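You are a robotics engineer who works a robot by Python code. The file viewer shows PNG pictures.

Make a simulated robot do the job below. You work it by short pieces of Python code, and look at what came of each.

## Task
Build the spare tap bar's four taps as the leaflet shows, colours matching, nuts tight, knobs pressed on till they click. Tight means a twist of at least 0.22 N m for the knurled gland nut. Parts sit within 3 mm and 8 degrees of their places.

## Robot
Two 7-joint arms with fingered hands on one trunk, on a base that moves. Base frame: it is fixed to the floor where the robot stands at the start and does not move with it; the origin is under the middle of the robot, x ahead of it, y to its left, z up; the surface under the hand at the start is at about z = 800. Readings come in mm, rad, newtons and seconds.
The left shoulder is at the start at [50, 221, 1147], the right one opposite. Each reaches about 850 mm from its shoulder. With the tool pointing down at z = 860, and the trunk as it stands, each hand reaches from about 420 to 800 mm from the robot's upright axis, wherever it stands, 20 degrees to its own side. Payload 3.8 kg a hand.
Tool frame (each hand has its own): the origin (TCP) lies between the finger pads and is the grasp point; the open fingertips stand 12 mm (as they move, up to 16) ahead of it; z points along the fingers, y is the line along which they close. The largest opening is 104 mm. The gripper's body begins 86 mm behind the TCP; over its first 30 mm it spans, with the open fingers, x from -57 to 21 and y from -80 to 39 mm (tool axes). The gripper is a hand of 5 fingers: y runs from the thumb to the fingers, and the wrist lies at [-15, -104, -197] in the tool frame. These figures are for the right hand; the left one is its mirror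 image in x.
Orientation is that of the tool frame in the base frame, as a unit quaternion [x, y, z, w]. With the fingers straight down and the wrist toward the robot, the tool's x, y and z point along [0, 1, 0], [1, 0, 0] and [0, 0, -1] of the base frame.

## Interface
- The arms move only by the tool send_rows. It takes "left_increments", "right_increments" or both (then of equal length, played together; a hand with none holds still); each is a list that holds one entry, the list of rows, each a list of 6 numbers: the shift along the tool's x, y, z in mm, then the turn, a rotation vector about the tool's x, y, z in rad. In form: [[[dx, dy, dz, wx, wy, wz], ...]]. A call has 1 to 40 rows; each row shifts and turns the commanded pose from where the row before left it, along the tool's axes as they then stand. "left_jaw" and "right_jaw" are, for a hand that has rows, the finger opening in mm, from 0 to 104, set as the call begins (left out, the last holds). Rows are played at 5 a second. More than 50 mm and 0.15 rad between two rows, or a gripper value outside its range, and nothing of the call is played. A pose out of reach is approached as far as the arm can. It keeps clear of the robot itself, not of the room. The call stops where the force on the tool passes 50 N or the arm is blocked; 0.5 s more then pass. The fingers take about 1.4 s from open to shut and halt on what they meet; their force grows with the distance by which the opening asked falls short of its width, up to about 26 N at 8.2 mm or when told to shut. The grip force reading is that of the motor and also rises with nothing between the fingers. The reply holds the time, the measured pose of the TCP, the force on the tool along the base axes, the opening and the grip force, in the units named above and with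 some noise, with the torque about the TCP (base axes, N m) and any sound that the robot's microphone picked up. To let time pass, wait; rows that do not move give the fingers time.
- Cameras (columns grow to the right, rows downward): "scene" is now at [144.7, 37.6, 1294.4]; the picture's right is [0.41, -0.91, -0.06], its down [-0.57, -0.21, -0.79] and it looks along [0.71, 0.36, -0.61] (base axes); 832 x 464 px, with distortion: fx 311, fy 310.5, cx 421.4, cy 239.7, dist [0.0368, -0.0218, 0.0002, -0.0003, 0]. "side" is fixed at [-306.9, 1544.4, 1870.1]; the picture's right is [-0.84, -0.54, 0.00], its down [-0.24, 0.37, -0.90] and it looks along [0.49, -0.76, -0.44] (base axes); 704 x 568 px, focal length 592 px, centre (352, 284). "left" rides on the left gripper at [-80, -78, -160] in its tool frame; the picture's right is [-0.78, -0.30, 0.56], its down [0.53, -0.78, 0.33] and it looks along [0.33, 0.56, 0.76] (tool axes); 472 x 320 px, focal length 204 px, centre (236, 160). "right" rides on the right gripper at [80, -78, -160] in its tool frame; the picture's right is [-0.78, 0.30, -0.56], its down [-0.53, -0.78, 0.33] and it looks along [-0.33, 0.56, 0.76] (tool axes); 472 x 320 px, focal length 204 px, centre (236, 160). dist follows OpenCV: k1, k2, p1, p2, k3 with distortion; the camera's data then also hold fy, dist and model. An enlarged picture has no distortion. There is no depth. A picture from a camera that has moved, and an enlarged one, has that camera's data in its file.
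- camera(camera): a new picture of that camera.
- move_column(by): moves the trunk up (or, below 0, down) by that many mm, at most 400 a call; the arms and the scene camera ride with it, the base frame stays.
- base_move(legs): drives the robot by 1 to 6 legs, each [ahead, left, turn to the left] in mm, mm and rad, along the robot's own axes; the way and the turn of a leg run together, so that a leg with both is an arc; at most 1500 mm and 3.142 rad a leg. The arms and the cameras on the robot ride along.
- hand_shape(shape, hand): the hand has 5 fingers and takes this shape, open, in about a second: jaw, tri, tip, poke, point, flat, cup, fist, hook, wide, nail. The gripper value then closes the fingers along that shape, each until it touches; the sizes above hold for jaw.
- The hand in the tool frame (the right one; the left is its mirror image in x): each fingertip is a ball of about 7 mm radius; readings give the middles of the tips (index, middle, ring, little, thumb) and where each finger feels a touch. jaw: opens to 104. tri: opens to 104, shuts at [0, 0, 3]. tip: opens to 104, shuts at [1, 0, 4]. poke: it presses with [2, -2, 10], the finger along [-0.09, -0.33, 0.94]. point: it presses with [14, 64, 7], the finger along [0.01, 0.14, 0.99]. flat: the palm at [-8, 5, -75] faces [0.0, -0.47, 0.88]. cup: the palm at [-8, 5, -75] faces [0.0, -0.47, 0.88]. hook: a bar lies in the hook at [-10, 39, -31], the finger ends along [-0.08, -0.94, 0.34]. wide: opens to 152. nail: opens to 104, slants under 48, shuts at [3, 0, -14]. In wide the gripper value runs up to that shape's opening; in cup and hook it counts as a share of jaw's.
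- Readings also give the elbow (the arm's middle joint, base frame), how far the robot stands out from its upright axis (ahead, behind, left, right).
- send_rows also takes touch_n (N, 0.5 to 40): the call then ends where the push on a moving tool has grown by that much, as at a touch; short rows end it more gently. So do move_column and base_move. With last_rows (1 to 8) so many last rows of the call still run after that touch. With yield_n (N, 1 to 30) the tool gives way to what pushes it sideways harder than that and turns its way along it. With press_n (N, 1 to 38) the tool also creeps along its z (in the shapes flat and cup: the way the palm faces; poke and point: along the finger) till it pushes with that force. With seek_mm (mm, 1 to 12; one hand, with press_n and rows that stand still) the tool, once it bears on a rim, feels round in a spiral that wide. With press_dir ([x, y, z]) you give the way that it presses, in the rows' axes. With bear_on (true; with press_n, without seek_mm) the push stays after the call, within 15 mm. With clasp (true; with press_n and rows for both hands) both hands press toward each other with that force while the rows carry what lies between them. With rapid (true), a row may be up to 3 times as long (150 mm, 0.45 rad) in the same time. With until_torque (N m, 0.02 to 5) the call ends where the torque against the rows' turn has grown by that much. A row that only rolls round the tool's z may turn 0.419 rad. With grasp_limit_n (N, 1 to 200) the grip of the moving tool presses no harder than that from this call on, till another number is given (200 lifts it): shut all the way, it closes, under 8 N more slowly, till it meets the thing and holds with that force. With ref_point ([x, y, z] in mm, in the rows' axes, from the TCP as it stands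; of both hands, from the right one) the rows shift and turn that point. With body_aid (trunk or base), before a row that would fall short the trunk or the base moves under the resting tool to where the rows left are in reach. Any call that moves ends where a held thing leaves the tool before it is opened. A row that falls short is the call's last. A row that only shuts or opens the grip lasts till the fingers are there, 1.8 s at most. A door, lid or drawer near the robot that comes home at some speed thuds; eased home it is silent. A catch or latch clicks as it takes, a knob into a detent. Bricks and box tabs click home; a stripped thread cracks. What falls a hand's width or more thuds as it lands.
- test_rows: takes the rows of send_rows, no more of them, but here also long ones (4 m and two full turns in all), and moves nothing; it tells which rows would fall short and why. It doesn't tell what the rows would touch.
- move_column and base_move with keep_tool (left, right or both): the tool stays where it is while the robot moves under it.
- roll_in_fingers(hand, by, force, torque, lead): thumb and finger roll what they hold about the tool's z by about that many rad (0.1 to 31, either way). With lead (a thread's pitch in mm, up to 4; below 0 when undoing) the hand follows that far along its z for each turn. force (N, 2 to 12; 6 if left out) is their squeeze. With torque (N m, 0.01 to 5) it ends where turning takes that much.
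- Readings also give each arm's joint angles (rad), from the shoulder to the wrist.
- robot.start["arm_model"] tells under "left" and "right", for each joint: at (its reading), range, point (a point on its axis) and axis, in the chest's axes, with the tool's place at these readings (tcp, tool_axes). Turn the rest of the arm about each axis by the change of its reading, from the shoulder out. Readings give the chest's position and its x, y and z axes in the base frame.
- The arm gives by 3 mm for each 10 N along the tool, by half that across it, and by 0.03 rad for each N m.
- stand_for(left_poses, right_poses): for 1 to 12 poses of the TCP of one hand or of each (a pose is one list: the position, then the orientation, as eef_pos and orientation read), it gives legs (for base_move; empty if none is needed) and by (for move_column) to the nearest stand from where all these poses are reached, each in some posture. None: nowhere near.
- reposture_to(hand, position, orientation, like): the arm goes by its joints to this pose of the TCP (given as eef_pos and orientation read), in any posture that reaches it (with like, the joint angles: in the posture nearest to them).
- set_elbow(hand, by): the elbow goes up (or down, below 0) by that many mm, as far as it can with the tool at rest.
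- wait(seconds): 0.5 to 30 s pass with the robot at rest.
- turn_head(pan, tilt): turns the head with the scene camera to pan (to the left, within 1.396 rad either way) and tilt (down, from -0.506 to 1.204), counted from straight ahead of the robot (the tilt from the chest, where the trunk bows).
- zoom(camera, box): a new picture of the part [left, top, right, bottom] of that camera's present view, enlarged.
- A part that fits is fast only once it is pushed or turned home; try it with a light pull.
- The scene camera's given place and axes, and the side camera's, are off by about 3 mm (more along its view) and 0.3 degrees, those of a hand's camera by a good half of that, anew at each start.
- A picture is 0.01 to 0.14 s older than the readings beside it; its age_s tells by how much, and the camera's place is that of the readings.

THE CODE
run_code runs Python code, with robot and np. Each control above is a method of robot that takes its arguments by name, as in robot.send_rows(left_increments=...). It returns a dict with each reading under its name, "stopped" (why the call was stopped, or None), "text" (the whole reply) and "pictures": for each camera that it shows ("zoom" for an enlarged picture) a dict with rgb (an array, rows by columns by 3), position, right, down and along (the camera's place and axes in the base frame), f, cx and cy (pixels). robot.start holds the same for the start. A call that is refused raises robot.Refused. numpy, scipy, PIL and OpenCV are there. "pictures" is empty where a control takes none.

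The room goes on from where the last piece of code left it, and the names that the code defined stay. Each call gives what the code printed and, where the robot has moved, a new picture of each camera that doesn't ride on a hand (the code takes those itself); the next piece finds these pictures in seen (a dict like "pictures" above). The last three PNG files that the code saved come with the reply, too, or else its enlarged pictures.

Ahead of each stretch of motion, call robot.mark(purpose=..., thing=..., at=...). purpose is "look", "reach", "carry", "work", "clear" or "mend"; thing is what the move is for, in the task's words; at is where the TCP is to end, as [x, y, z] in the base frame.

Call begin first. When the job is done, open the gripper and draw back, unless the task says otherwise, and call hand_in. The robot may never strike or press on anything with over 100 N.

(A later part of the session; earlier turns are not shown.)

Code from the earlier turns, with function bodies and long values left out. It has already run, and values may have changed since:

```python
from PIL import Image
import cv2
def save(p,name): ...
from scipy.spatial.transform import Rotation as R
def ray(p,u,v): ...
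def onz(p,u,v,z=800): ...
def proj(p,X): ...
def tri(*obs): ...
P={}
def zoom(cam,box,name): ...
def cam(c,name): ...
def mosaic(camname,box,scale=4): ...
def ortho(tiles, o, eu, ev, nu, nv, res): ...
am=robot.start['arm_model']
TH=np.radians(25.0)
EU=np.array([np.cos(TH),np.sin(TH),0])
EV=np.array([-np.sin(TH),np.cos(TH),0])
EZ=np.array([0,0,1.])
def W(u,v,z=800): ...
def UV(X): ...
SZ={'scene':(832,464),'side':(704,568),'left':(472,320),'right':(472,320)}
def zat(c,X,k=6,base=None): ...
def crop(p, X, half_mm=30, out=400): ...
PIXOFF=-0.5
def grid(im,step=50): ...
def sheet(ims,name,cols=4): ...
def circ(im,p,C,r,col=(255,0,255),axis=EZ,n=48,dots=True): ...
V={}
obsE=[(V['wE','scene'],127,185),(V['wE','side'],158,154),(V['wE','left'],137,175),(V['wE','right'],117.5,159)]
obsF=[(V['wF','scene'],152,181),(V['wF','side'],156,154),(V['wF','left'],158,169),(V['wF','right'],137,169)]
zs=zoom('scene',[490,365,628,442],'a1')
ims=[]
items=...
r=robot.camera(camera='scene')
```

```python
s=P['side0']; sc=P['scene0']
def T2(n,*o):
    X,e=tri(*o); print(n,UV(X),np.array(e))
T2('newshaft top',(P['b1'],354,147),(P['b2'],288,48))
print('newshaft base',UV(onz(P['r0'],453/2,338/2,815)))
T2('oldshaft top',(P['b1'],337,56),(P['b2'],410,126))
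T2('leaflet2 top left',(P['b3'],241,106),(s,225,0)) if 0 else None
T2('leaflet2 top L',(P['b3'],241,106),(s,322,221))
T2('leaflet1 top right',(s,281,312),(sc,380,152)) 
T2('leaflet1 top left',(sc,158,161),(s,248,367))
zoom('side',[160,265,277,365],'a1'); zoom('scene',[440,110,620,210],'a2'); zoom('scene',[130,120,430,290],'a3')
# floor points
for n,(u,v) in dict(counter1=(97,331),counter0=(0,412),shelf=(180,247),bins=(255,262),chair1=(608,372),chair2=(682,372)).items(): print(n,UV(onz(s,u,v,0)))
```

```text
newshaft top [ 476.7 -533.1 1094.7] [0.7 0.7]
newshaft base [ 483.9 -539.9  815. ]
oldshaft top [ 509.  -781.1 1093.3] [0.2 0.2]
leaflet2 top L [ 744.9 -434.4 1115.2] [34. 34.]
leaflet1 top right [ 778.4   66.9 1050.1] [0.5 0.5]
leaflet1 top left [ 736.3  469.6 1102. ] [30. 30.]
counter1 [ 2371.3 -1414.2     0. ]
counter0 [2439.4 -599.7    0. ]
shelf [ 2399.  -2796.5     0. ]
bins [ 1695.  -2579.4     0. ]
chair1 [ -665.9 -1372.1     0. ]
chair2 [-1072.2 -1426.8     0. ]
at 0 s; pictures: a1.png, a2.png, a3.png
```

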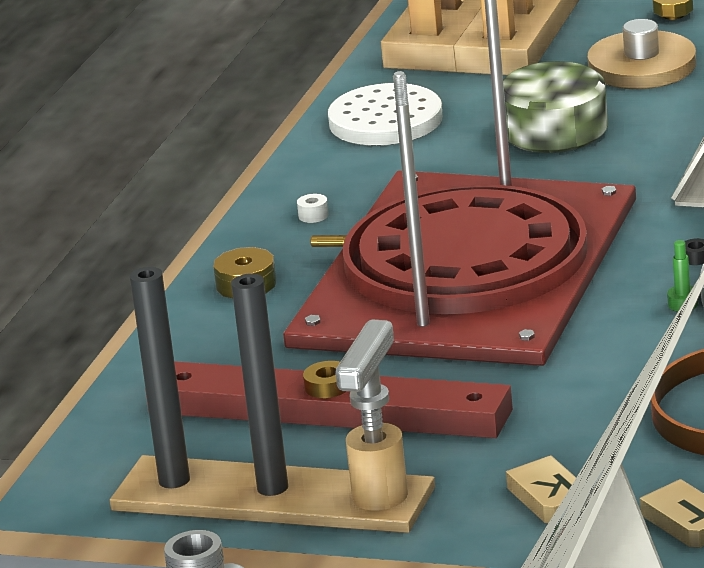

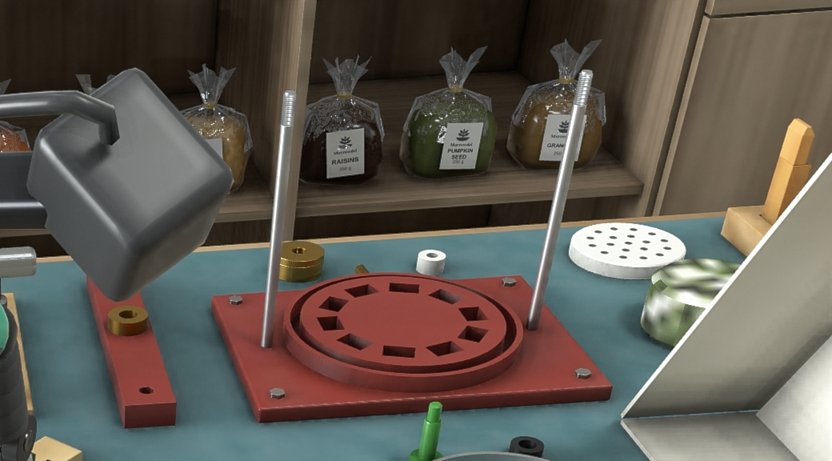

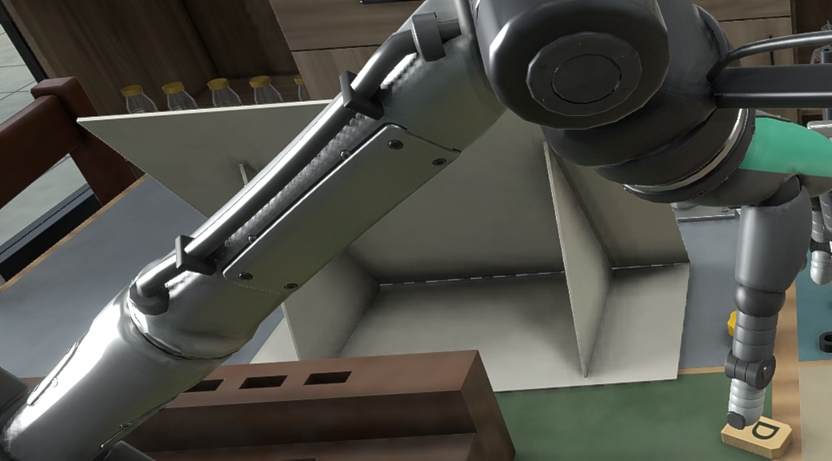

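```python
T2('rod1',(P['a1'],400,75),(P['a2'],289,93))
T2('nutB',(P['a1'],243,261),(P['a2'],300,249))
T2('wB',(P['a1'],312,201),(P['a2'],431,255))
T2('gs',(P['a1'],679,243),(P['a2'],435,405))
from scipy.optimize import least_squares
S=dict(robot.start)
def upd(r):
    for k,v in r.items():
        if k not in('pictures',): S[k]=v
    return r
def pose(h): return np.array(S[h+'_eef_pos'],float), R.from_quat(S[h+'_orientation'])
def Rdown(psi,tilt=0.):
    y=np.array([np.cos(psi),np.sin(psi),0]); z=np.array([0,0,-1.]); x=np.cross(y,z)
    return R.from_matrix(np.c_[x,y,z])*R.from_rotvec([-tilt,0,0])
def RT(deg,tilt=0.): return Rdown(TH+np.radians(deg),np.radians(tilt))   # yaw counted in the table frame
def yawof(Rm): 
    y=Rm.as_matrix()[:,1]; return np.degrees(np.arctan2(y@EV,y@EU))
AM={h:{k:np.array(v) for k,v in am[h].items()} for h in('left','right')}
def chest(): return np.array(S['chest position'],float), np.array(S['chest axes'],float).T
def fk(h,q,ch=None):
    m=AM[h]; Rm=np.eye(3); t=np.zeros(3); pts=[]
    for i in range(7):
        pts.append(Rm@m['point'][i]+t)
        a=m['axis'][i]/np.linalg.norm(m['axis'][i])
        Ri=cv2.Rodrigues(a*(q[i]-m['at'][i]))[0]; p=m['point'][i]
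        t=Rm@(p-Ri@p)+t; Rm=Rm@Ri
    cp,cR=ch or chest()
    return cR@(Rm@m['tcp']+t)+cp, cR@Rm@m['tool_axes'].T, np.array([cR@p+cp for p in pts])
def ik(h,X,Rt,q0=None,ch=None,w=0.5):
    m=AM[h]; q0=np.array(S[h+'_joint angles'] if q0 is None else q0,float); Rm=Rt.as_matrix()
    lo,hi=m['range'][:,0]+0.03,m['range'][:,1]-0.03
    def f(q):
        p,Rq,_=fk(h,q,ch); return np.r_[p-X,200*cv2.Rodrigues(Rq@Rm.T)[0].ravel(),w*(q-q0)]
    r=least_squares(f,np.clip(q0,lo+1e-3,hi-1e-3),bounds=(lo,hi),max_nfev=60)
    return r.x, np.linalg.norm(r.fun[:6])
for h in('left','right'):
    p,Rm,pts=fk(h,S[h+'_joint angles']); print(h,p,S[h+'_eef_pos'],pts[3],S[h+'_elbow'],'shoulder',UV(pts[1]))
def rows_from(poses,p0,R0):
    rows=[]
    for p,Rm in poses:
        rows.append([float(x) for x in np.r_[R0.inv().apply(p-p0),(R0.inv()*Rm).as_rotvec()]]); p0,R0=p,Rm
    return rows
def test(h,poses):
    rows=rows_from(poses,*pose(h)); return robot.test_rows(**{h+'_increments':[rows]})['text']
for (u,v,yaw) in [(740,-110,-25),(735,-215,-33),(745,-285,-37),(855,-10,-15),(637,-299,-43),(482,-408,-55),(363,-153,-45),(397,290,0),(462,465,30),(570,85,-15)]:
    X=W(u,v,812); q,e=ik('left',X,RT(yaw))
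    print((u,v,yaw),round(e,1),np.round(q,2).tolist(),test('left',[(X+[0,0,100],RT(yaw)),(X,RT(yaw))]))
```

```text
rod1 [1052.  -252.   988.4] [3.1 3.1]
nutB [1192.3 -307.   819.3] [3.3 3.3]
wB [1181.6 -405.6  813. ] [3.5 3.5]
gs [ 902.5 -321.1  846. ] [3.1 3.1]
left [ 451.2  189.2 1033. ] [450.8, 189.1, 1033.1] [ 213.9  445.4 1049.8] [211.9, 448.3, 1053.1] shoulder [ 140.   178.8 1147. ]
right [ 538.4 -235.   981.3] [537.4, -235.7, 980.4] [ 202.7 -463.9 1082.2] [202.6, -463.6, 1082.0] shoulder [ -46.9 -222.  1147. ]
(740, -110, -25) 0.0 [1.15, 0.41, -0.86, 0.96, 0.65, -1.0, 0.41] every row is in reach
left fingertips at the last pose, as now bent (base frame): [[775.0, 207.0, 809.0], [776.0, 224.0, 808.0], [777.0, 241.0, 812.0], [774.0, 256.0, 831.0], [658.0, 213.0, 810.0]]
(735, -215, -33) 1.2 [1.41, -0.05, -0.71, 0.2, 0.63, -0.77, 0.06] every row is in reach
left fingertips at the last pose, as now bent (base frame): [[813.0, 101.0, 809.0], [816.0, 118.0, 808.0], [820.0, 135.0, 812.0], [819.0, 150.0, 831.0], [698.0, 124.0, 810.0]]
(745, -285, -37) 38.3 [1.42, -0.11, -0.98, 0.19, 0.82, -0.64, 0.12] left hand would fall short: row 1, 2 (row 1: the arm is stretched; short by 37.0 mm and 0.017 rad; the last pose is in reach with the trunk moved by -100.0 mm; with body_aid the robot looks for a place from which the rows are in reach)
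left fingertips at the last pose, as now bent (base frame): [[851.0, 38.0, 809.0], [855.0, 55.0, 808.0], [860.0, 71.0, 812.0], [860.0, 86.0, 831.0], [737.0, 69.0, 810.0]]
(855, -10, -15) 20.9 [1.39, 0.25, -0.51, 0.19, 0.53, -0.71, 0.05] left hand would fall short: row 1, 2 (row 1: the arm is stretched; short by 14.0 mm and 0.0 rad; the last pose is in reach with the trunk moved by -150.0 mm; with body_aid the robot looks for a place from which the rows are in reach)
left fingertips at the last pose, as now bent (base frame): [[837.0, 356.0, 809.0], [835.0, 373.0, 808.0], [833.0, 390.0, 812.0], [827.0, 404.0, 831.0], [720.0, 342.0, 810.0]]
(637, -299, -43) 0.0 [1.25, 0.02, -0.97, 0.72, 0.65, -0.94, 0.31] every row is in reach
left fingertips at the last pose, as now bent (base frame): [[756.0, -26.0, 809.0], [763.0, -10.0, 808.0], [769.0, 6.0, 812.0], [771.0, 21.0, 831.0], [647.0, 16.0, 810.0]]
(482, -408, -55) 0.0 [1.22, -0.18, -1.15, 0.84, 0.6, -0.99, 0.46] every row is in reach
left fingertips at the last pose, as now bent (base frame): [[656.0, -201.0, 809.0], [665.0, -186.0, 808.0], [675.0, -172.0, 812.0], [680.0, -158.0, 831.0], [558.0, -137.0, 810.0]]
(363, -153, -45) 0.0 [0.75, 0.64, -1.15, 2.24, 0.31, -1.44, 0.96] every row is in reach
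left fingertips at the last pose, as now bent (base frame): [[446.0, -11.0, 809.0], [452.0, 4.0, 808.0], [459.0, 20.0, 812.0], [461.0, 35.0, 831.0], [338.0, 35.0, 810.0]]
(397, 290, 0) 14.0 [0.78, 2.24, -1.63, 2.48, -0.01, -0.46, 1.91] left hand would fall short: row 1, 2 (row 1: joint 4 at its end (1 is at the shoulder); short by 259.0 mm and 0.332 rad; the last pose is in reach with the trunk moved by 50.0 mm; with body_aid the robot looks for a place from which the rows are in reach)
left fingertips at the last pose, as now bent (base frame): [[292.0, 449.0, 809.0], [285.0, 465.0, 808.0], [279.0, 481.0, 812.0], [270.0, 493.0, 831.0], [183.0, 405.0, 810.0]]
(462, 465, 30) 0.0 [1.23, 2.25, -1.81, 2.1, 0.66, -0.59, 1.46] left hand would fall short: row 1 (row 1: joint 4 at its end (1 is at the shoulder); short by 370.0 mm and 0.698 rad; another posture of the arm reaches the last pose; with body_aid the robot looks for a place from which the rows are in reach)
left fingertips at the last pose, as now bent (base frame): [[260.0, 660.0, 809.0], [246.0, 671.0, 808.0], [233.0, 682.0, 812.0], [219.0, 688.0, 831.0], [188.0, 568.0, 810.0]]
(570, 85, -15) 0.0 [0.47, 1.29, -0.65, 2.09, 0.64, -1.06, 1.03] every row is in reach
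left fingertips at the last pose, as now bent (base frame): [[538.0, 322.0, 809.0], [536.0, 339.0, 808.0], [534.0, 356.0, 812.0], [529.0, 370.0, 831.0], [422.0, 307.0, 810.0]]
at 0 s; pictures: scene, side
```

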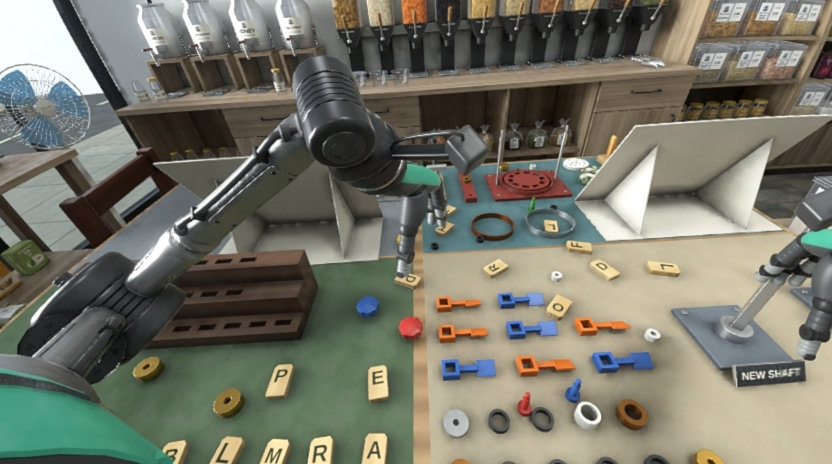

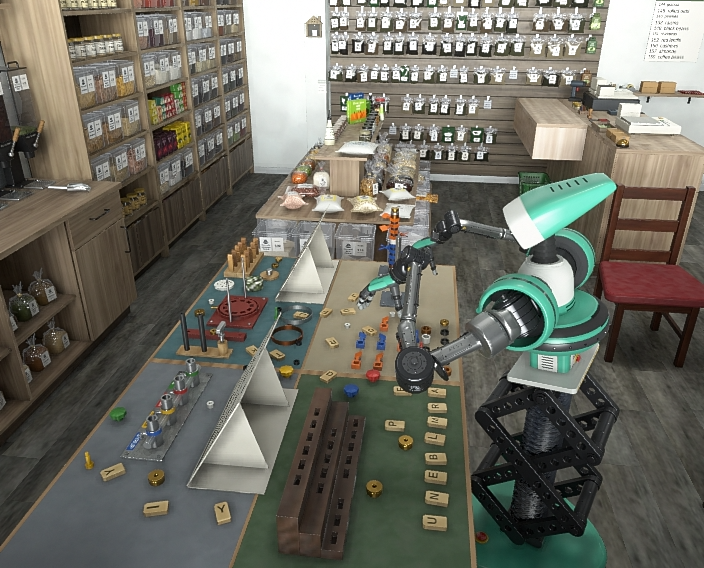

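```python
ims=[]
items=[('wF',W(482,-408,808),['right']),('k1',W(765,-42,806),['scene','side']),('k2',W(782,-160,806),['scene','left']),('bs',W(384,-232,822),['scene']),('rs',W(366,-154,822),['scene']),('yk',W(785,15,815),['side'])]
for n,X,cs in items:
    for c in cs:
        V[n,c]=crop(zat(c,X),X,25,300); ims.append(grid(V[n,c]['rgb'],30))
sheet(ims,'s1',4)
def topmap(tiles,u0,u1,v0,v1,res,z,name,step=50):
    im=ortho(tiles,W(u1,v1,z),-EV,-EU,int((v1-v0)/res),int((u1-u0)/res),res)
    for vv in range(int(np.ceil(v0/step)*step),int(v1)+1,step):
        x=int((v1-vv)/res); cv2.line(im,(x,0),(x,8),(255,255,0),1); cv2.putText(im,str(vv),(x-12,20),0,0.35,(255,255,0),1)
        for uu in range(int(np.ceil(u0/step)*step),int(u1)+1,step):
            cv2.circle(im,(x,int((u1-uu)/res)),1,(255,255,0),-1)
    for uu in range(int(np.ceil(u0/step)*step),int(u1)+1,step):
        y=int((u1-uu)/res); cv2.line(im,(0,y),(8,y),(255,255,0),1); cv2.putText(im,str(uu),(10,y+4),0,0.35,(255,255,0),1)
    Image.fromarray(im).save(name+'.png'); return im
Tsc=mosaic('scene',[100,150,832,464],4)
topmap(Tsc,250,1000,-620,560,1.0,798,'o1');
Tsd=mosaic('side',[200,260,440,440],6)
topmap(Tsd,560,1000,-480,140,0.6,798,'o2');
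```

```text
at 0 s; pictures: s1.png, o1.png, o2.png
```

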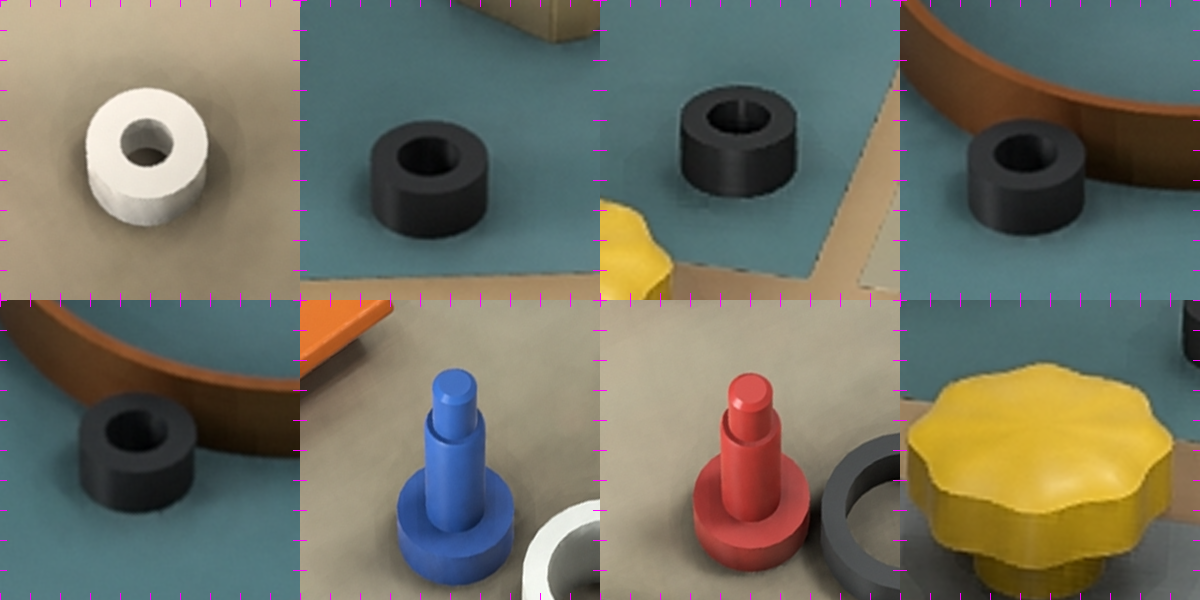

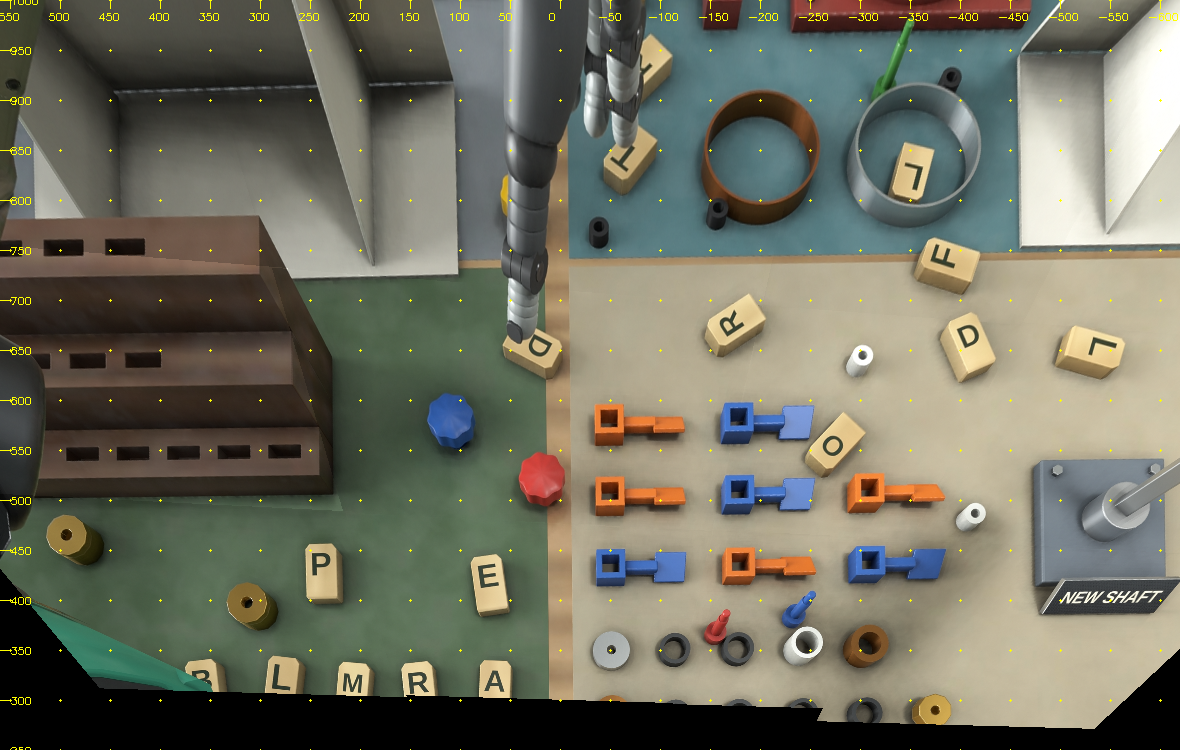

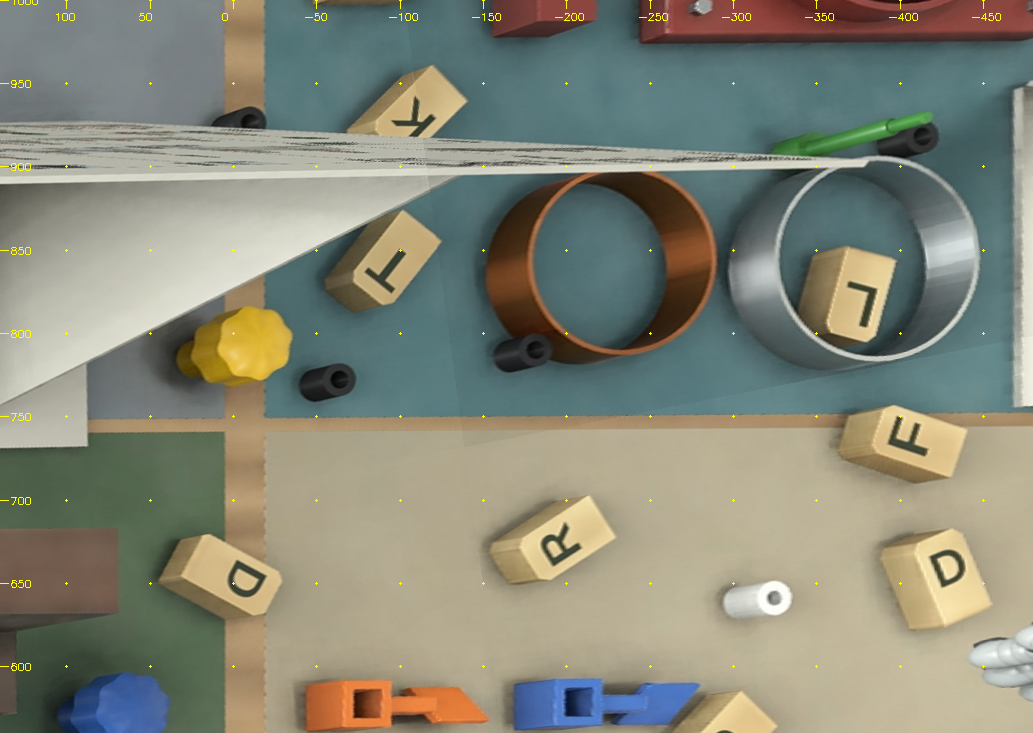

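```python
robot.mark(purpose='reach',thing='red knob',at=W(510,18,822).tolist())
r=upd(robot.hand_shape(shape='tip',hand='left')); print(r['text'])
cam('left','l0'); Image.fromarray(P['l0']['rgb']).resize((944,640),Image.LANCZOS).save('l0.png')
zoom('scene',[340,110,520,300],'a1')
zoom('side',[340,235,457,330],'a2')
```

```text
time_s: 0.9
left_eef_pos: [450.7, 189.0, 1033.2]
left_orientation: [0.707, 0.707, 0.0, 0.0]
left_force: [-0.3, 0.5, 0.2]
left_ft_torque: [-0.04, -0.03, 0.01]
left_grip_width: 103.1
left_grasp_force: 0.0
left_shape: tip
left_fingertips: [[-0.7, 58.2, 3.3], [9.3, -3.6, -43.1], [25.2, -7.3, -50.0], [35.9, -8.7, -55.8], [0.1, -58.9, 1.6]]
left_joint angles: [1.04, 0.927, -0.553, 2.306, 0.953, -1.82, 0.92]
left_elbow: [211.9, 448.3, 1053.1]
right_eef_pos: [537.3, -235.6, 980.4]
right_orientation: [0.707, 0.707, 0.001, -0.001]
right_force: [0.1, 0.4, -1.3]
right_ft_torque: [0.02, 0.01, 0.01]
right_grip_width: 103.5
right_grasp_force: 0.0
right_shape: jaw
right_fingertips: [[6.1, 57.8, 2.8], [-11.1, 59.5, 4.0], [-28.4, 59.4, 0.4], [-42.1, 57.3, -19.1], [0.7, -58.9, 2.5]]
right_joint angles: [1.192, 1.056, -0.876, 2.004, -2.175, 1.431, -2.344]
right_elbow: [202.6, -463.6, 1082.0]
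trunk travel left (down, up): [-225.0, 231.0]
robot x, y, heading: [-0.2, -3.5, -0.001]
stands out: [614.0, 316.0, 522.0, 542.0]
chest position: [12.0, 0.1, 1152.4]
chest axes: [[0.99, 0.0, -0.141], [0.0, 1.0, 0.0], [0.141, 0.0, 0.99]]
head pan, tilt: [0.429, 0.524]
at 1 s; pictures: scene, side, l0.png, a1.png, a2.png
```

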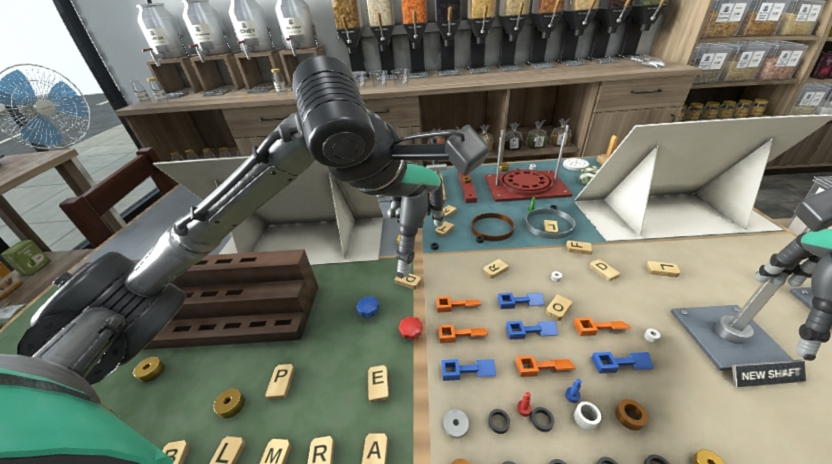

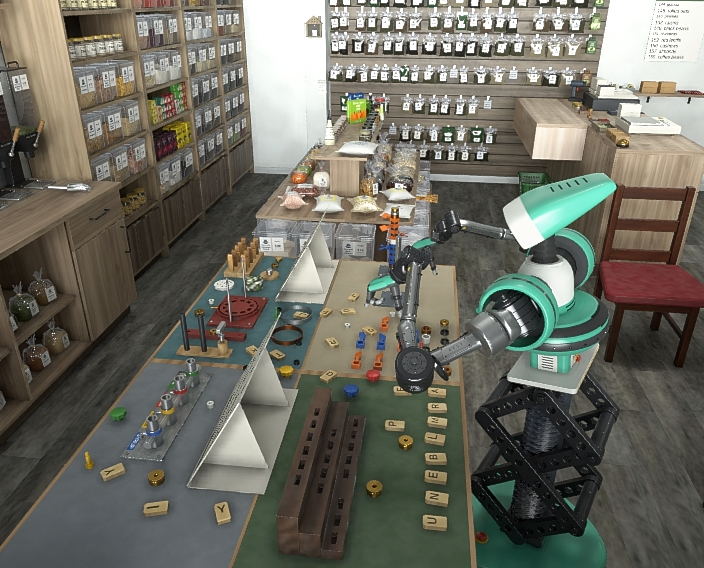

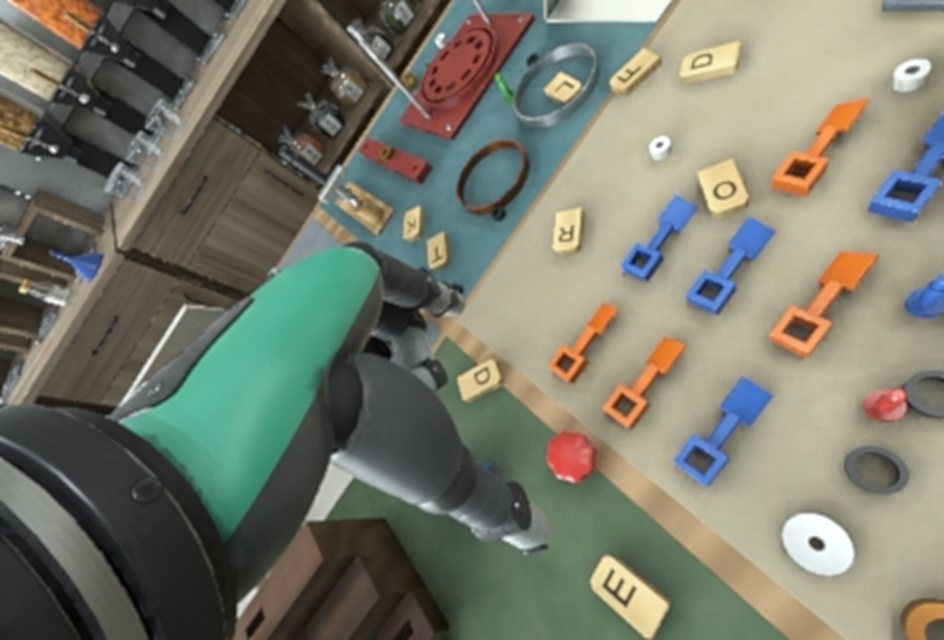

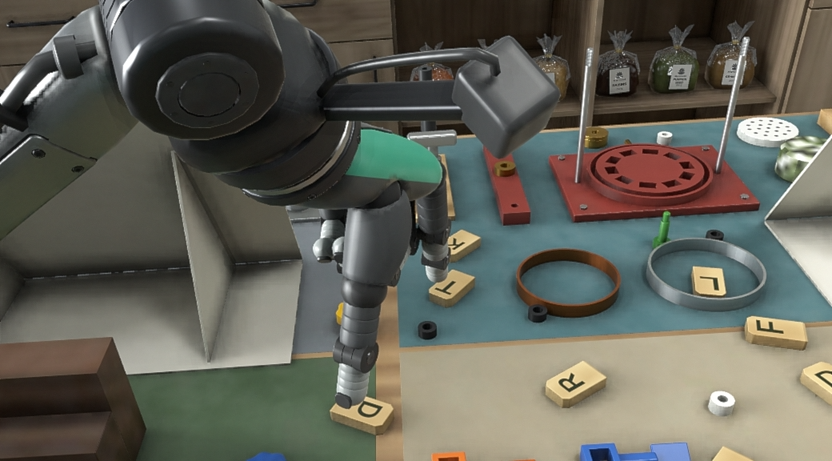

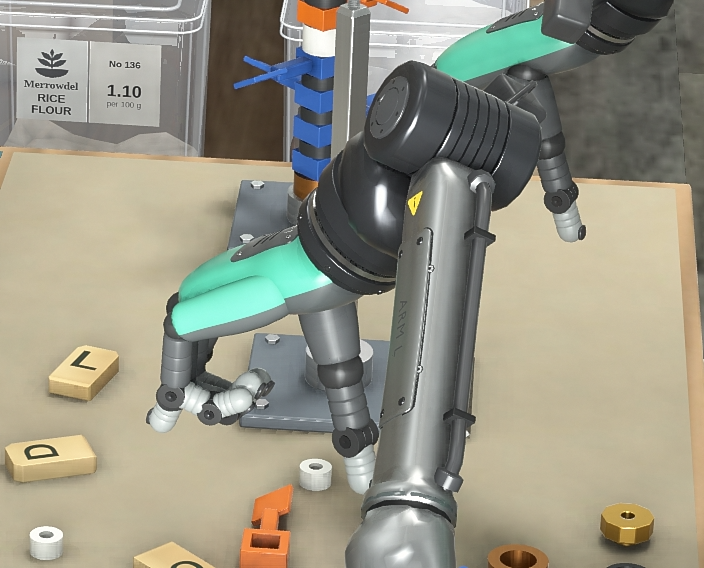

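```python
def margins(h,q): 
    m=AM[h]['range']; return float(np.min(np.minimum(q-m[:,0],m[:,1]-q)))
for dv in (0,130):
    print('shift',dv)
    for n,(u,v) in dict(nD=(390,300),nC=(455,480),rk=(510,18),bk=(567,105),rs=(366,-154),bs=(384,-232)).items():
        s_=n
        for yaw in (-70,-45,-25,0,20):
            X=W(u,v+dv,812); q,e=ik('left',X,RT(yaw))
            pts=fk('left',q)[2]
            s_+=f' | {yaw}: e{e:.0f} m{margins("left",q):.2f} ez{pts[3][2]:.0f}'
        print(s_)
for dv in (0,130):
  for (u,v,yaw) in [(390,300,-25),(455,480,-10),(455,480,-30)]:
    X=W(u,v+dv,812)
    print(dv,(u,v,yaw),test('left',[(W(480,v/2,930),RT(yaw)),(X+[0,0,100],RT(yaw)),(X,RT(yaw))]).split('\n')[0])
```

```text
shift 0
nD | -70: e0 m0.33 ez1302 | -45: e0 m0.22 ez1297 | -25: e0 m0.10 ez1255 | 0: e13 m0.03 ez1269 | 20: e29 m0.03 ez1298
nC | -70: e0 m0.47 ez1120 | -45: e0 m0.48 ez1260 | -25: e0 m0.40 ez1274 | 0: e0 m0.33 ez1273 | 20: e0 m0.27 ez1218
rk | -70: e0 m0.48 ez1043 | -45: e0 m0.35 ez1027 | -25: e0 m0.29 ez1022 | 0: e0 m0.30 ez999 | 20: e0 m0.19 ez970
bk | -70: e0 m0.70 ez995 | -45: e0 m0.53 ez996 | -25: e0 m0.43 ez1058 | 0: e0 m0.39 ez1054 | 20: e0 m0.43 ez1021
rs | -70: e0 m0.32 ez949 | -45: e0 m0.28 ez951 | -25: e0 m0.32 ez943 | 0: e0 m0.03 ez956 | 20: e0 m0.03 ez1051
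bs | -70: e0 m0.59 ez967 | -45: e0 m0.56 ez970 | -25: e0 m0.40 ez986 | 0: e0 m0.09 ez955 | 20: e0 m0.03 ez1025
shift 130
nD | -70: e0 m0.13 ez1068 | -45: e0 m0.31 ez1292 | -25: e0 m0.24 ez1295 | 0: e0 m0.11 ez1255 | 20: e0 m0.11 ez1246
nC | -70: e7 m0.03 ez1119 | -45: e0 m0.47 ez1063 | -25: e0 m0.27 ez1034 | 0: e0 m0.50 ez1246 | 20: e0 m0.44 ez1261
rk | -70: e0 m0.50 ez1159 | -45: e0 m0.33 ez1177 | -25: e0 m0.23 ez1171 | 0: e0 m0.18 ez1144 | 20: e0 m0.20 ez1103
bk | -70: e0 m0.60 ez1155 | -45: e0 m0.63 ez1170 | -25: e0 m0.50 ez1186 | 0: e0 m0.40 ez1176 | 20: e0 m0.38 ez1156
rs | -70: e0 m0.06 ez1057 | -45: e13 m0.03 ez977 | -25: e14 m0.03 ez937 | 0: e0 m0.04 ez954 | 20: e0 m0.03 ez1054
bs | -70: e0 m0.24 ez981 | -45: e0 m0.18 ez975 | -25: e0 m0.20 ez956 | 0: e0 m0.06 ez939 | 20: e0 m0.03 ez1045
0 (390, 300, -25) left hand would fall short: row 2, 3 (row 2: joint 4 at its end (1 is at the shoulder); short by 154.0 mm and 0.0 rad; another posture of the arm reaches the last pose; with body_aid the robot looks for a place from which the rows are in reach)
0 (455, 480, -10) left hand would fall short: row 1 (row 1: joint 4 at its end (1 is at the shoulder); short by 117.0 mm and 0.105 rad; another posture of the arm reaches the last pose; with body_aid the robot looks for a place from which the rows are in reach)
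0 (455, 480, -30) every row is in reach
130 (390, 300, -25) every row is in reach
130 (455, 480, -10) left hand would fall short: row 1 (row 1: joint 4 at its end (1 is at the shoulder); short by 117.0 mm and 0.105 rad; another posture of the arm reaches the last pose; with body_aid the robot looks for a place from which the rows are in reach)
130 (455, 480, -30) every row is in reach
at 1 s; pictures: scene, side
```

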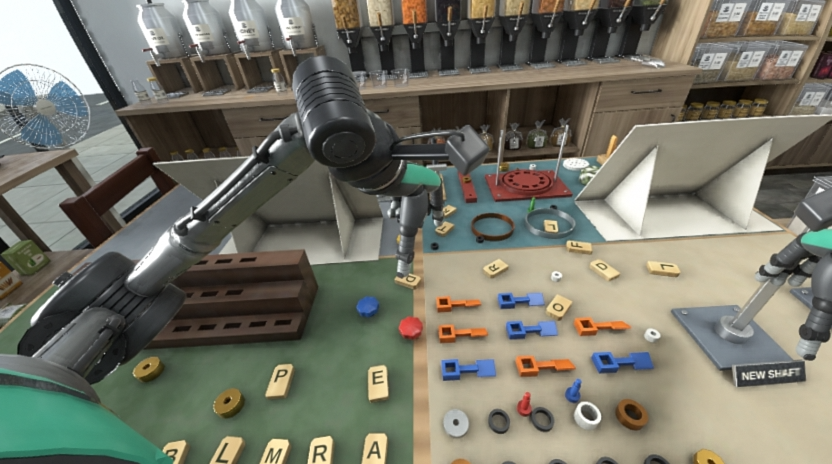

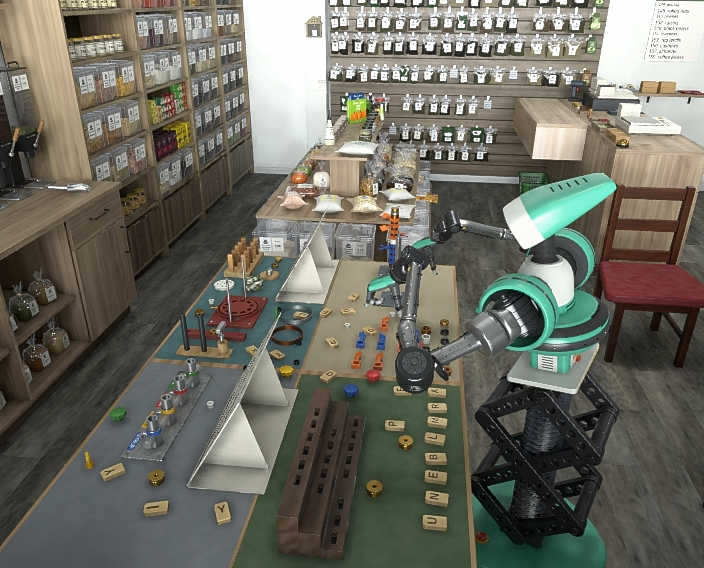

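```python
from scipy.ndimage import map_coordinates
from scipy.optimize import minimize
from scipy.spatial.transform import Slerp
ZT=798.0
def projN(p,X):
    D=X-p['position']; a=D@p['along']
    return np.stack([p['cx']+p['f']*(D@p['right'])/a,p['cy']+p.get('fy',p['f'])*(D@p['down'])/a],-1)
def model(kind,C,camp,ph=0.):
    # edge points and tangents; C = middle of the part's underside
    a0=np.arctan2(camp[1]-C[1],camp[0]-C[0]); Ps=[];Ts=[]
    def arc(rf,z,t0,t1,n):
        t=np.linspace(t0,t1,n,endpoint=False)+(t1-t0)/n/2
        f=lambda t: np.c_[(rf(t) if callable(rf) else rf)*np.cos(t),(rf(t) if callable(rf) else rf)*np.sin(t),0*t+z]
        Ps.append(f(t)); d=f(t+1e-3)-f(t); Ts.append(d/np.linalg.norm(d,axis=1)[:,None])
    full=lambda r,z,n=40: arc(r,z,0,2*np.pi,n)
    front=lambda r,z,n=14: arc(r,z,a0-1.4,a0+1.4,n)
    back=lambda r,z,n=14: arc(r,z,a0+np.pi-1.4,a0+np.pi+1.4,n)
    def sides(r,z0,z1,n=5):
        for s_ in(1,-1):
            t=a0+s_*np.pi/2; z=np.linspace(z0,z1,n+2)[1:-1]
            Ps.append(np.c_[0*z+r*np.cos(t),0*z+r*np.sin(t),z]); Ts.append(np.tile([0,0,1.],(n,1)))
    if kind=='seat': full(10.1,12); full(4.4,12,24); front(10.1,0); sides(10.1,0,12)
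    if kind=='ring': full(9.8,10); full(5.3,10,24); front(9.8,0); sides(9.8,0,10)
    if kind=='nut':
        rf=lambda t: NUTA/np.cos((t-ph+np.pi/12)%(np.pi/6)-np.pi/12)
        full(rf,NUTH,60); full(5.6,NUTH,30); front(rf,0,24)
    if kind=='knob':
        rf=lambda t: 21.0+1.0*np.cos(8*(t-ph))
        full(rf,24.5,96); front(rf,14,32)
    if kind=='stem':
        front(9.8,0); sides(9.8,0,8,3); arc(9.8,8,a0-2.4,a0+2.4,24); sides(4.9,10,STEMS,8); sides(3.6,STEMS+2,STEMH-1,4); back(3.2,STEMH,6)
    if kind=='tap': full(TAPR,0,48); full(TAPI,0,40); sides(TAPR,-20,-2,6)
    return np.vstack(Ps)+C,np.vstack(Ts)
NUTA,NUTH,STEMS,STEMH,TAPR,TAPI=19.0,18.,35.,46.,14.,11.
HH=dict(seat=12,ring=10,nut=18,knob=26,stem=46,tap=0)
def grads(p,sig):
    im=cv2.GaussianBlur(np.sqrt(p['rgb'].astype(np.float32)),(0,0),sig)
    return cv2.Sobel(im,cv2.CV_32F,1,0,ksize=3),cv2.Sobel(im,cv2.CV_32F,0,1,ksize=3)
def escore(p,G,X,Tn):
    q=projN(p,X); t=projN(p,X+0.1*Tn)-q; t/=np.linalg.norm(t,axis=1)[:,None]+1e-9
    mx=q[None,:,0].astype(np.float32); my=q[None,:,1].astype(np.float32)
    gx=cv2.remap(G[0],mx,my,cv2.INTER_LINEAR)[0]; gy=cv2.remap(G[1],mx,my,cv2.INTER_LINEAR)[0]
    g=np.linalg.norm(gx*(-t[:,1:2])+gy*t[:,0:1],axis=1)
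    return float(np.mean(np.sqrt(g+0.05)))
def fit(kind,views,C0,rng=8,ph=None,freez=False):
    C0=np.array(C0,float); per={'knob':np.pi/4,'nut':np.pi/6}.get(kind)
    Gs=[grads(p,3.0) for p in views]
    sc=lambda C,f: sum(escore(p,G,*model(kind,C,p['position'],f)) for p,G in zip(views,Gs))
    phs=[ph] if ph is not None else (np.arange(4)*per/4 if per else [0])
    best=(-1,)
    for f in phs:
        ms=[model(kind,C0,p['position'],f) for p in views]
        for dx in np.arange(-rng,rng+.1,1.):
            for dy in np.arange(-rng,rng+.1,1.):
                s_=sum(escore(p,G,m[0]+[dx,dy,0],m[1]) for p,G,m in zip(views,Gs,ms))
                if s_>best[0]: best=(s_,dx,dy,f)
    x=np.array([best[1],best[2],best[3]*15,0.])
    for sig in(2.5,1.2):
        Gs=[grads(p,sig) for p in views]
        r=minimize(lambda x:-sc(C0+[x[0],x[1],x[3] if freez else 0],x[2]/15),x,method='Nelder-Mead',options=dict(initial_simplex=np.vstack([x,x+0.5*np.eye(4)]),xatol=.02,fatol=1e-4)); x=r.x
    return C0+[x[0],x[1],x[3] if freez else 0],x[2]/15,-r.fun/len(views)
def overlay(p,kind,C,ph=0,col=(255,0,255),im=None):
    im=p['rgb'].copy() if im is None else im
    for q in projN(p,model(kind,np.array(C,float),p['position'],ph)[0]):
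        cv2.circle(im,(int(q[0]*16),int(q[1]*16)),12,col,-1,cv2.LINE_AA,4)
    return im
def view(c,X,half=32,out=320,base=None):
    if base is None: base=robot.camera(camera=c)['pictures'][c]
    d=np.linalg.norm(np.array(X)-base['position']); cosn=(np.array(X)-base['position'])@base['along']/d
    k=min(6,SZ[c][1]/(2*half/d*base['f']/cosn**2*1.15))
    return crop(zat(c,X,max(k,1.0),base),X,half,out)
O={}
guess=dict(rk=('knob',510,18),bk=('knob',563,106),nD=('nut',388,302),nC=('nut',452,478),rs=('stem',366,-154),bs=('stem',384,-232),wE=('seat',637,-299),wF=('seat',482,-408))
ims=[]
for n,(k,u,v) in guess.items():
    p=view('scene',W(u,v,ZT+HH[k]/2),36,300); C,ph,s_=fit(k,[p],W(u,v,ZT),10); O[n]=dict(kind=k,C=C,ph=ph,p=p)
    print(n,UV(C),round(np.degrees(ph-TH),1),round(s_,2)); ims.append(overlay(p,k,C,ph))
sheet(ims,'s1',4)
```

```text
rk [506.4  16.4 798. ] 9.4 2.69
bk [562.4 103.4 798. ] 13.0 2.67
nD [388.8 301.1 798. ] -16.1 3.33
nC [454.  474.9 798. ] -8.4 3.76
rs [ 365.3 -153.8  798. ] -29.1 2.8
bs [ 382.2 -231.5  798. ] -25.5 2.56
wE [ 632.9 -295.8  798. ] -24.3 3.31
wF [ 478.9 -405.7  798. ] -27.0 3.34
at 1 s; pictures: s1.png
```

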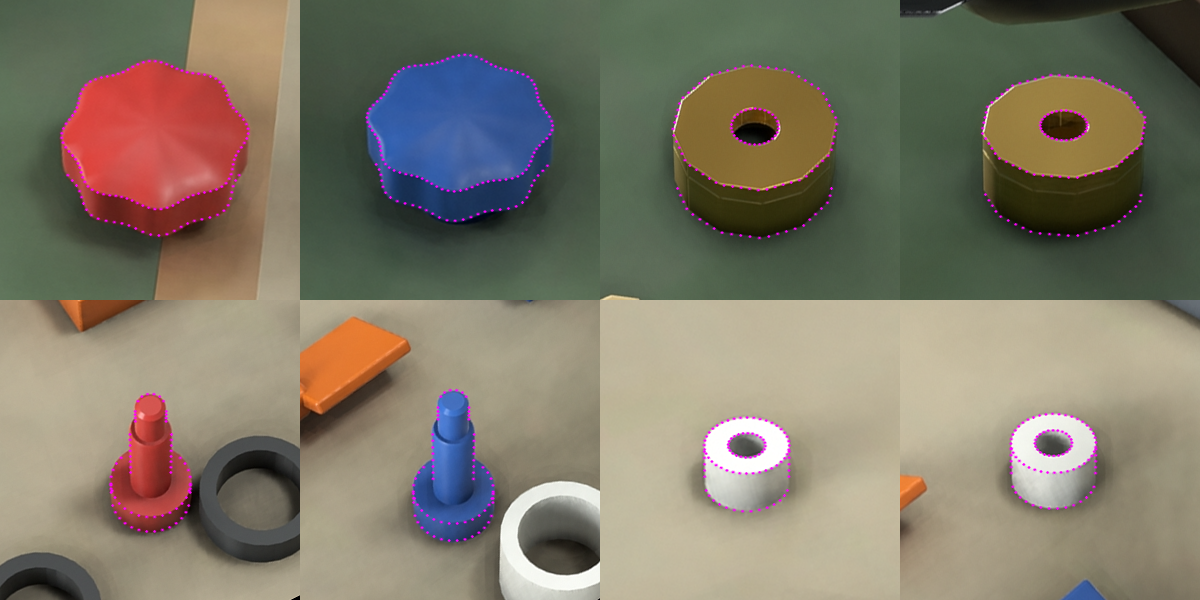

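```python
def plan(p0,R0,wps,vmax=44.,acc=11.,vend=3.,wmax=0.13,n=None):
    # wps: (pos, rot or None, blend radius). Gives poses, one for each row
    pts=[np.array(p0,float)]+[np.array(w[0],float) for w in wps]
    rots=[R0]
    for w in wps: rots.append(w[1] if w[1] is not None else rots[-1])
    bl=[0]+[w[2] if len(w)>2 else 0 for w in wps]; N=len(pts)-1
    L=[max(np.linalg.norm(pts[i+1]-pts[i]),1e-6) for i in range(N)]
    ra=[0]*(N+1); rb=[0]*(N+1)
    for i in range(1,N):
        ra[i]=min(bl[i],L[i-1]*(0.5 if i>1 else 0.85)); rb[i]=min(bl[i],L[i]*(0.5 if i<N-1 else 0.85))
    Xs=[];Ts=[]
    for i in range(N):
        a=rb[i]/L[i]; b=1-ra[i+1]/L[i]
        for t in np.linspace(a,b,60,endpoint=(i==N-1)): Xs.append(pts[i]+t*(pts[i+1]-pts[i])); Ts.append(i+t)
        if i<N-1 and ra[i+1]>0:
            A=pts[i]+b*(pts[i+1]-pts[i]); c=rb[i+1]/L[i+1]; B=pts[i+1]+c*(pts[i+2]-pts[i+1])
            for t in np.linspace(0,1,40,endpoint=False):
                Xs.append((1-t)**2*A+2*t*(1-t)*pts[i+1]+t*t*B); Ts.append((1-t)**2*(i+b)+2*t*(1-t)*(i+1)+t*t*(i+1+c))
    Xs=np.array(Xs); Ts=np.clip(np.array(Ts),0,N); sl=Slerp(np.arange(N+1),R.concatenate(rots)); Rs=sl(Ts)
    ds=np.maximum(np.linalg.norm(np.diff(Xs,axis=0),axis=1),(Rs[:-1].inv()*Rs[1:]).magnitude()*vmax/wmax)+1e-9
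    s=np.r_[0,np.cumsum(ds)]
    v=np.minimum(vmax,np.minimum(np.sqrt(3.**2+2*acc*s),np.sqrt(vend**2+2*acc*(s[-1]-s))))
    v=np.minimum(v,vmax)
    t=np.r_[0,np.cumsum(ds/(0.5*(v[1:]+v[:-1])))]
    k=n or max(1,int(np.ceil(t[-1]))); tt=np.linspace(0,t[-1],k+1)[1:]
    return [(np.array([np.interp(x,t,Xs[:,j]) for j in range(3)]),sl(float(np.interp(x,t,Ts)))) for x in tt]
def brief(r,hs=('left','right')):
    extra=[l for l in r['text'].split('\n') if not any(l.startswith(a) for a in('left_','right_','time_s','trunk travel','robot x','stands out','chest','head pan'))]
    for h in hs:
        p,Rm=pose(h); tl=np.degrees(np.arccos(np.clip(-Rm.as_matrix()[2,2],-1,1)))
        print(f"t{S['time_s']} {h} uvz {UV(p)} yaw {yawof(Rm):.1f} tilt {tl:.1f} F {S[h+'_force']} T {S[h+'_ft_torque']} w {S[h+'_grip_width']} g {S[h+'_grasp_force']} stop {r['stopped']}")
    if extra: print('   ',' | '.join(extra))
def send(h,rows,jaw=None,quiet=False,**kw):
    a={h+'_increments':[rows]}
    if jaw is not None: a[h+'_jaw']=float(jaw)
    r=upd(robot.send_rows(**a,**kw))
    if not quiet: brief(r,[h])
    return r
Z6=[0.]*6
def go(h,wps,jaw=None,pre=0,post=0,check=True,vmax=44.,acc=11.,vend=3.,**kw):
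    p0,R0=pose(h); rows=[Z6]*pre+rows_from(plan(p0,R0,wps,vmax,acc,vend),p0,R0)+[Z6]*post
    if check:
        t=robot.test_rows(**{h+'_increments':[rows]})['text']
        if not t.startswith('every row'): raise RuntimeError(t)
    return send(h,rows,jaw,**kw)
def mark(purpose,thing,at): robot.mark(purpose=purpose,thing=thing,at=[float(x) for x in at])
def tips(h):
    p,Rm=pose(h); return p+Rm.apply(np.array(S[h+'_fingertips'])[[0,4]])
def drawtips(im,pv,h,col=(0,255,255)):
    for X in tips(h):
        q=proj(pv,X); r_=7*pv['f']/np.linalg.norm(X-pv['position']); cv2.circle(im,(int(q[0]*16),int(q[1]*16)),int(r_*16),col,1,cv2.LINE_AA,4)
    return im
C=W(509,16,ZT)
mark('reach','red knob',C+[0,0,23])
go('left',[(C+[0,0,110],RT(-13),60),(C+[0,0,52],None)],jaw=56)
print(S['left_fingertips'])
pv=view('left',C+[0,0,35],60,640); Ck,ph,s_=fit('knob',[pv],C,6); print(UV(Ck),np.degrees(ph-TH),s_)
ps=view('scene',C+[0,0,35],60,640)
sheet([drawtips(overlay(pv,'knob',Ck,ph),pv,'left'),drawtips(ps['rgb'].copy(),ps,'left')],'s1')
```

```text
t3.0 left uvz [508.   17.  849.5] yaw -13.1 tilt 0.3 F [-1.3, -0.8, -0.3] T [0.02, 0.06, -0.05] w 55.9 g 0.1 stop None
    left joints allow a turn about the tool's z of: [4.014, -0.698]
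[[-1.3, 34.9, 3.7], [9.2, -2.8, -48.4], [25.1, -6.9, -55.0], [37.0, -8.8, -62.3], [0.2, -36.4, 2.6]]
[511.1  14.7 798. ] 9.551150370703807 2.3186940123198267
at 3 s; pictures: scene, side, s1.png
```

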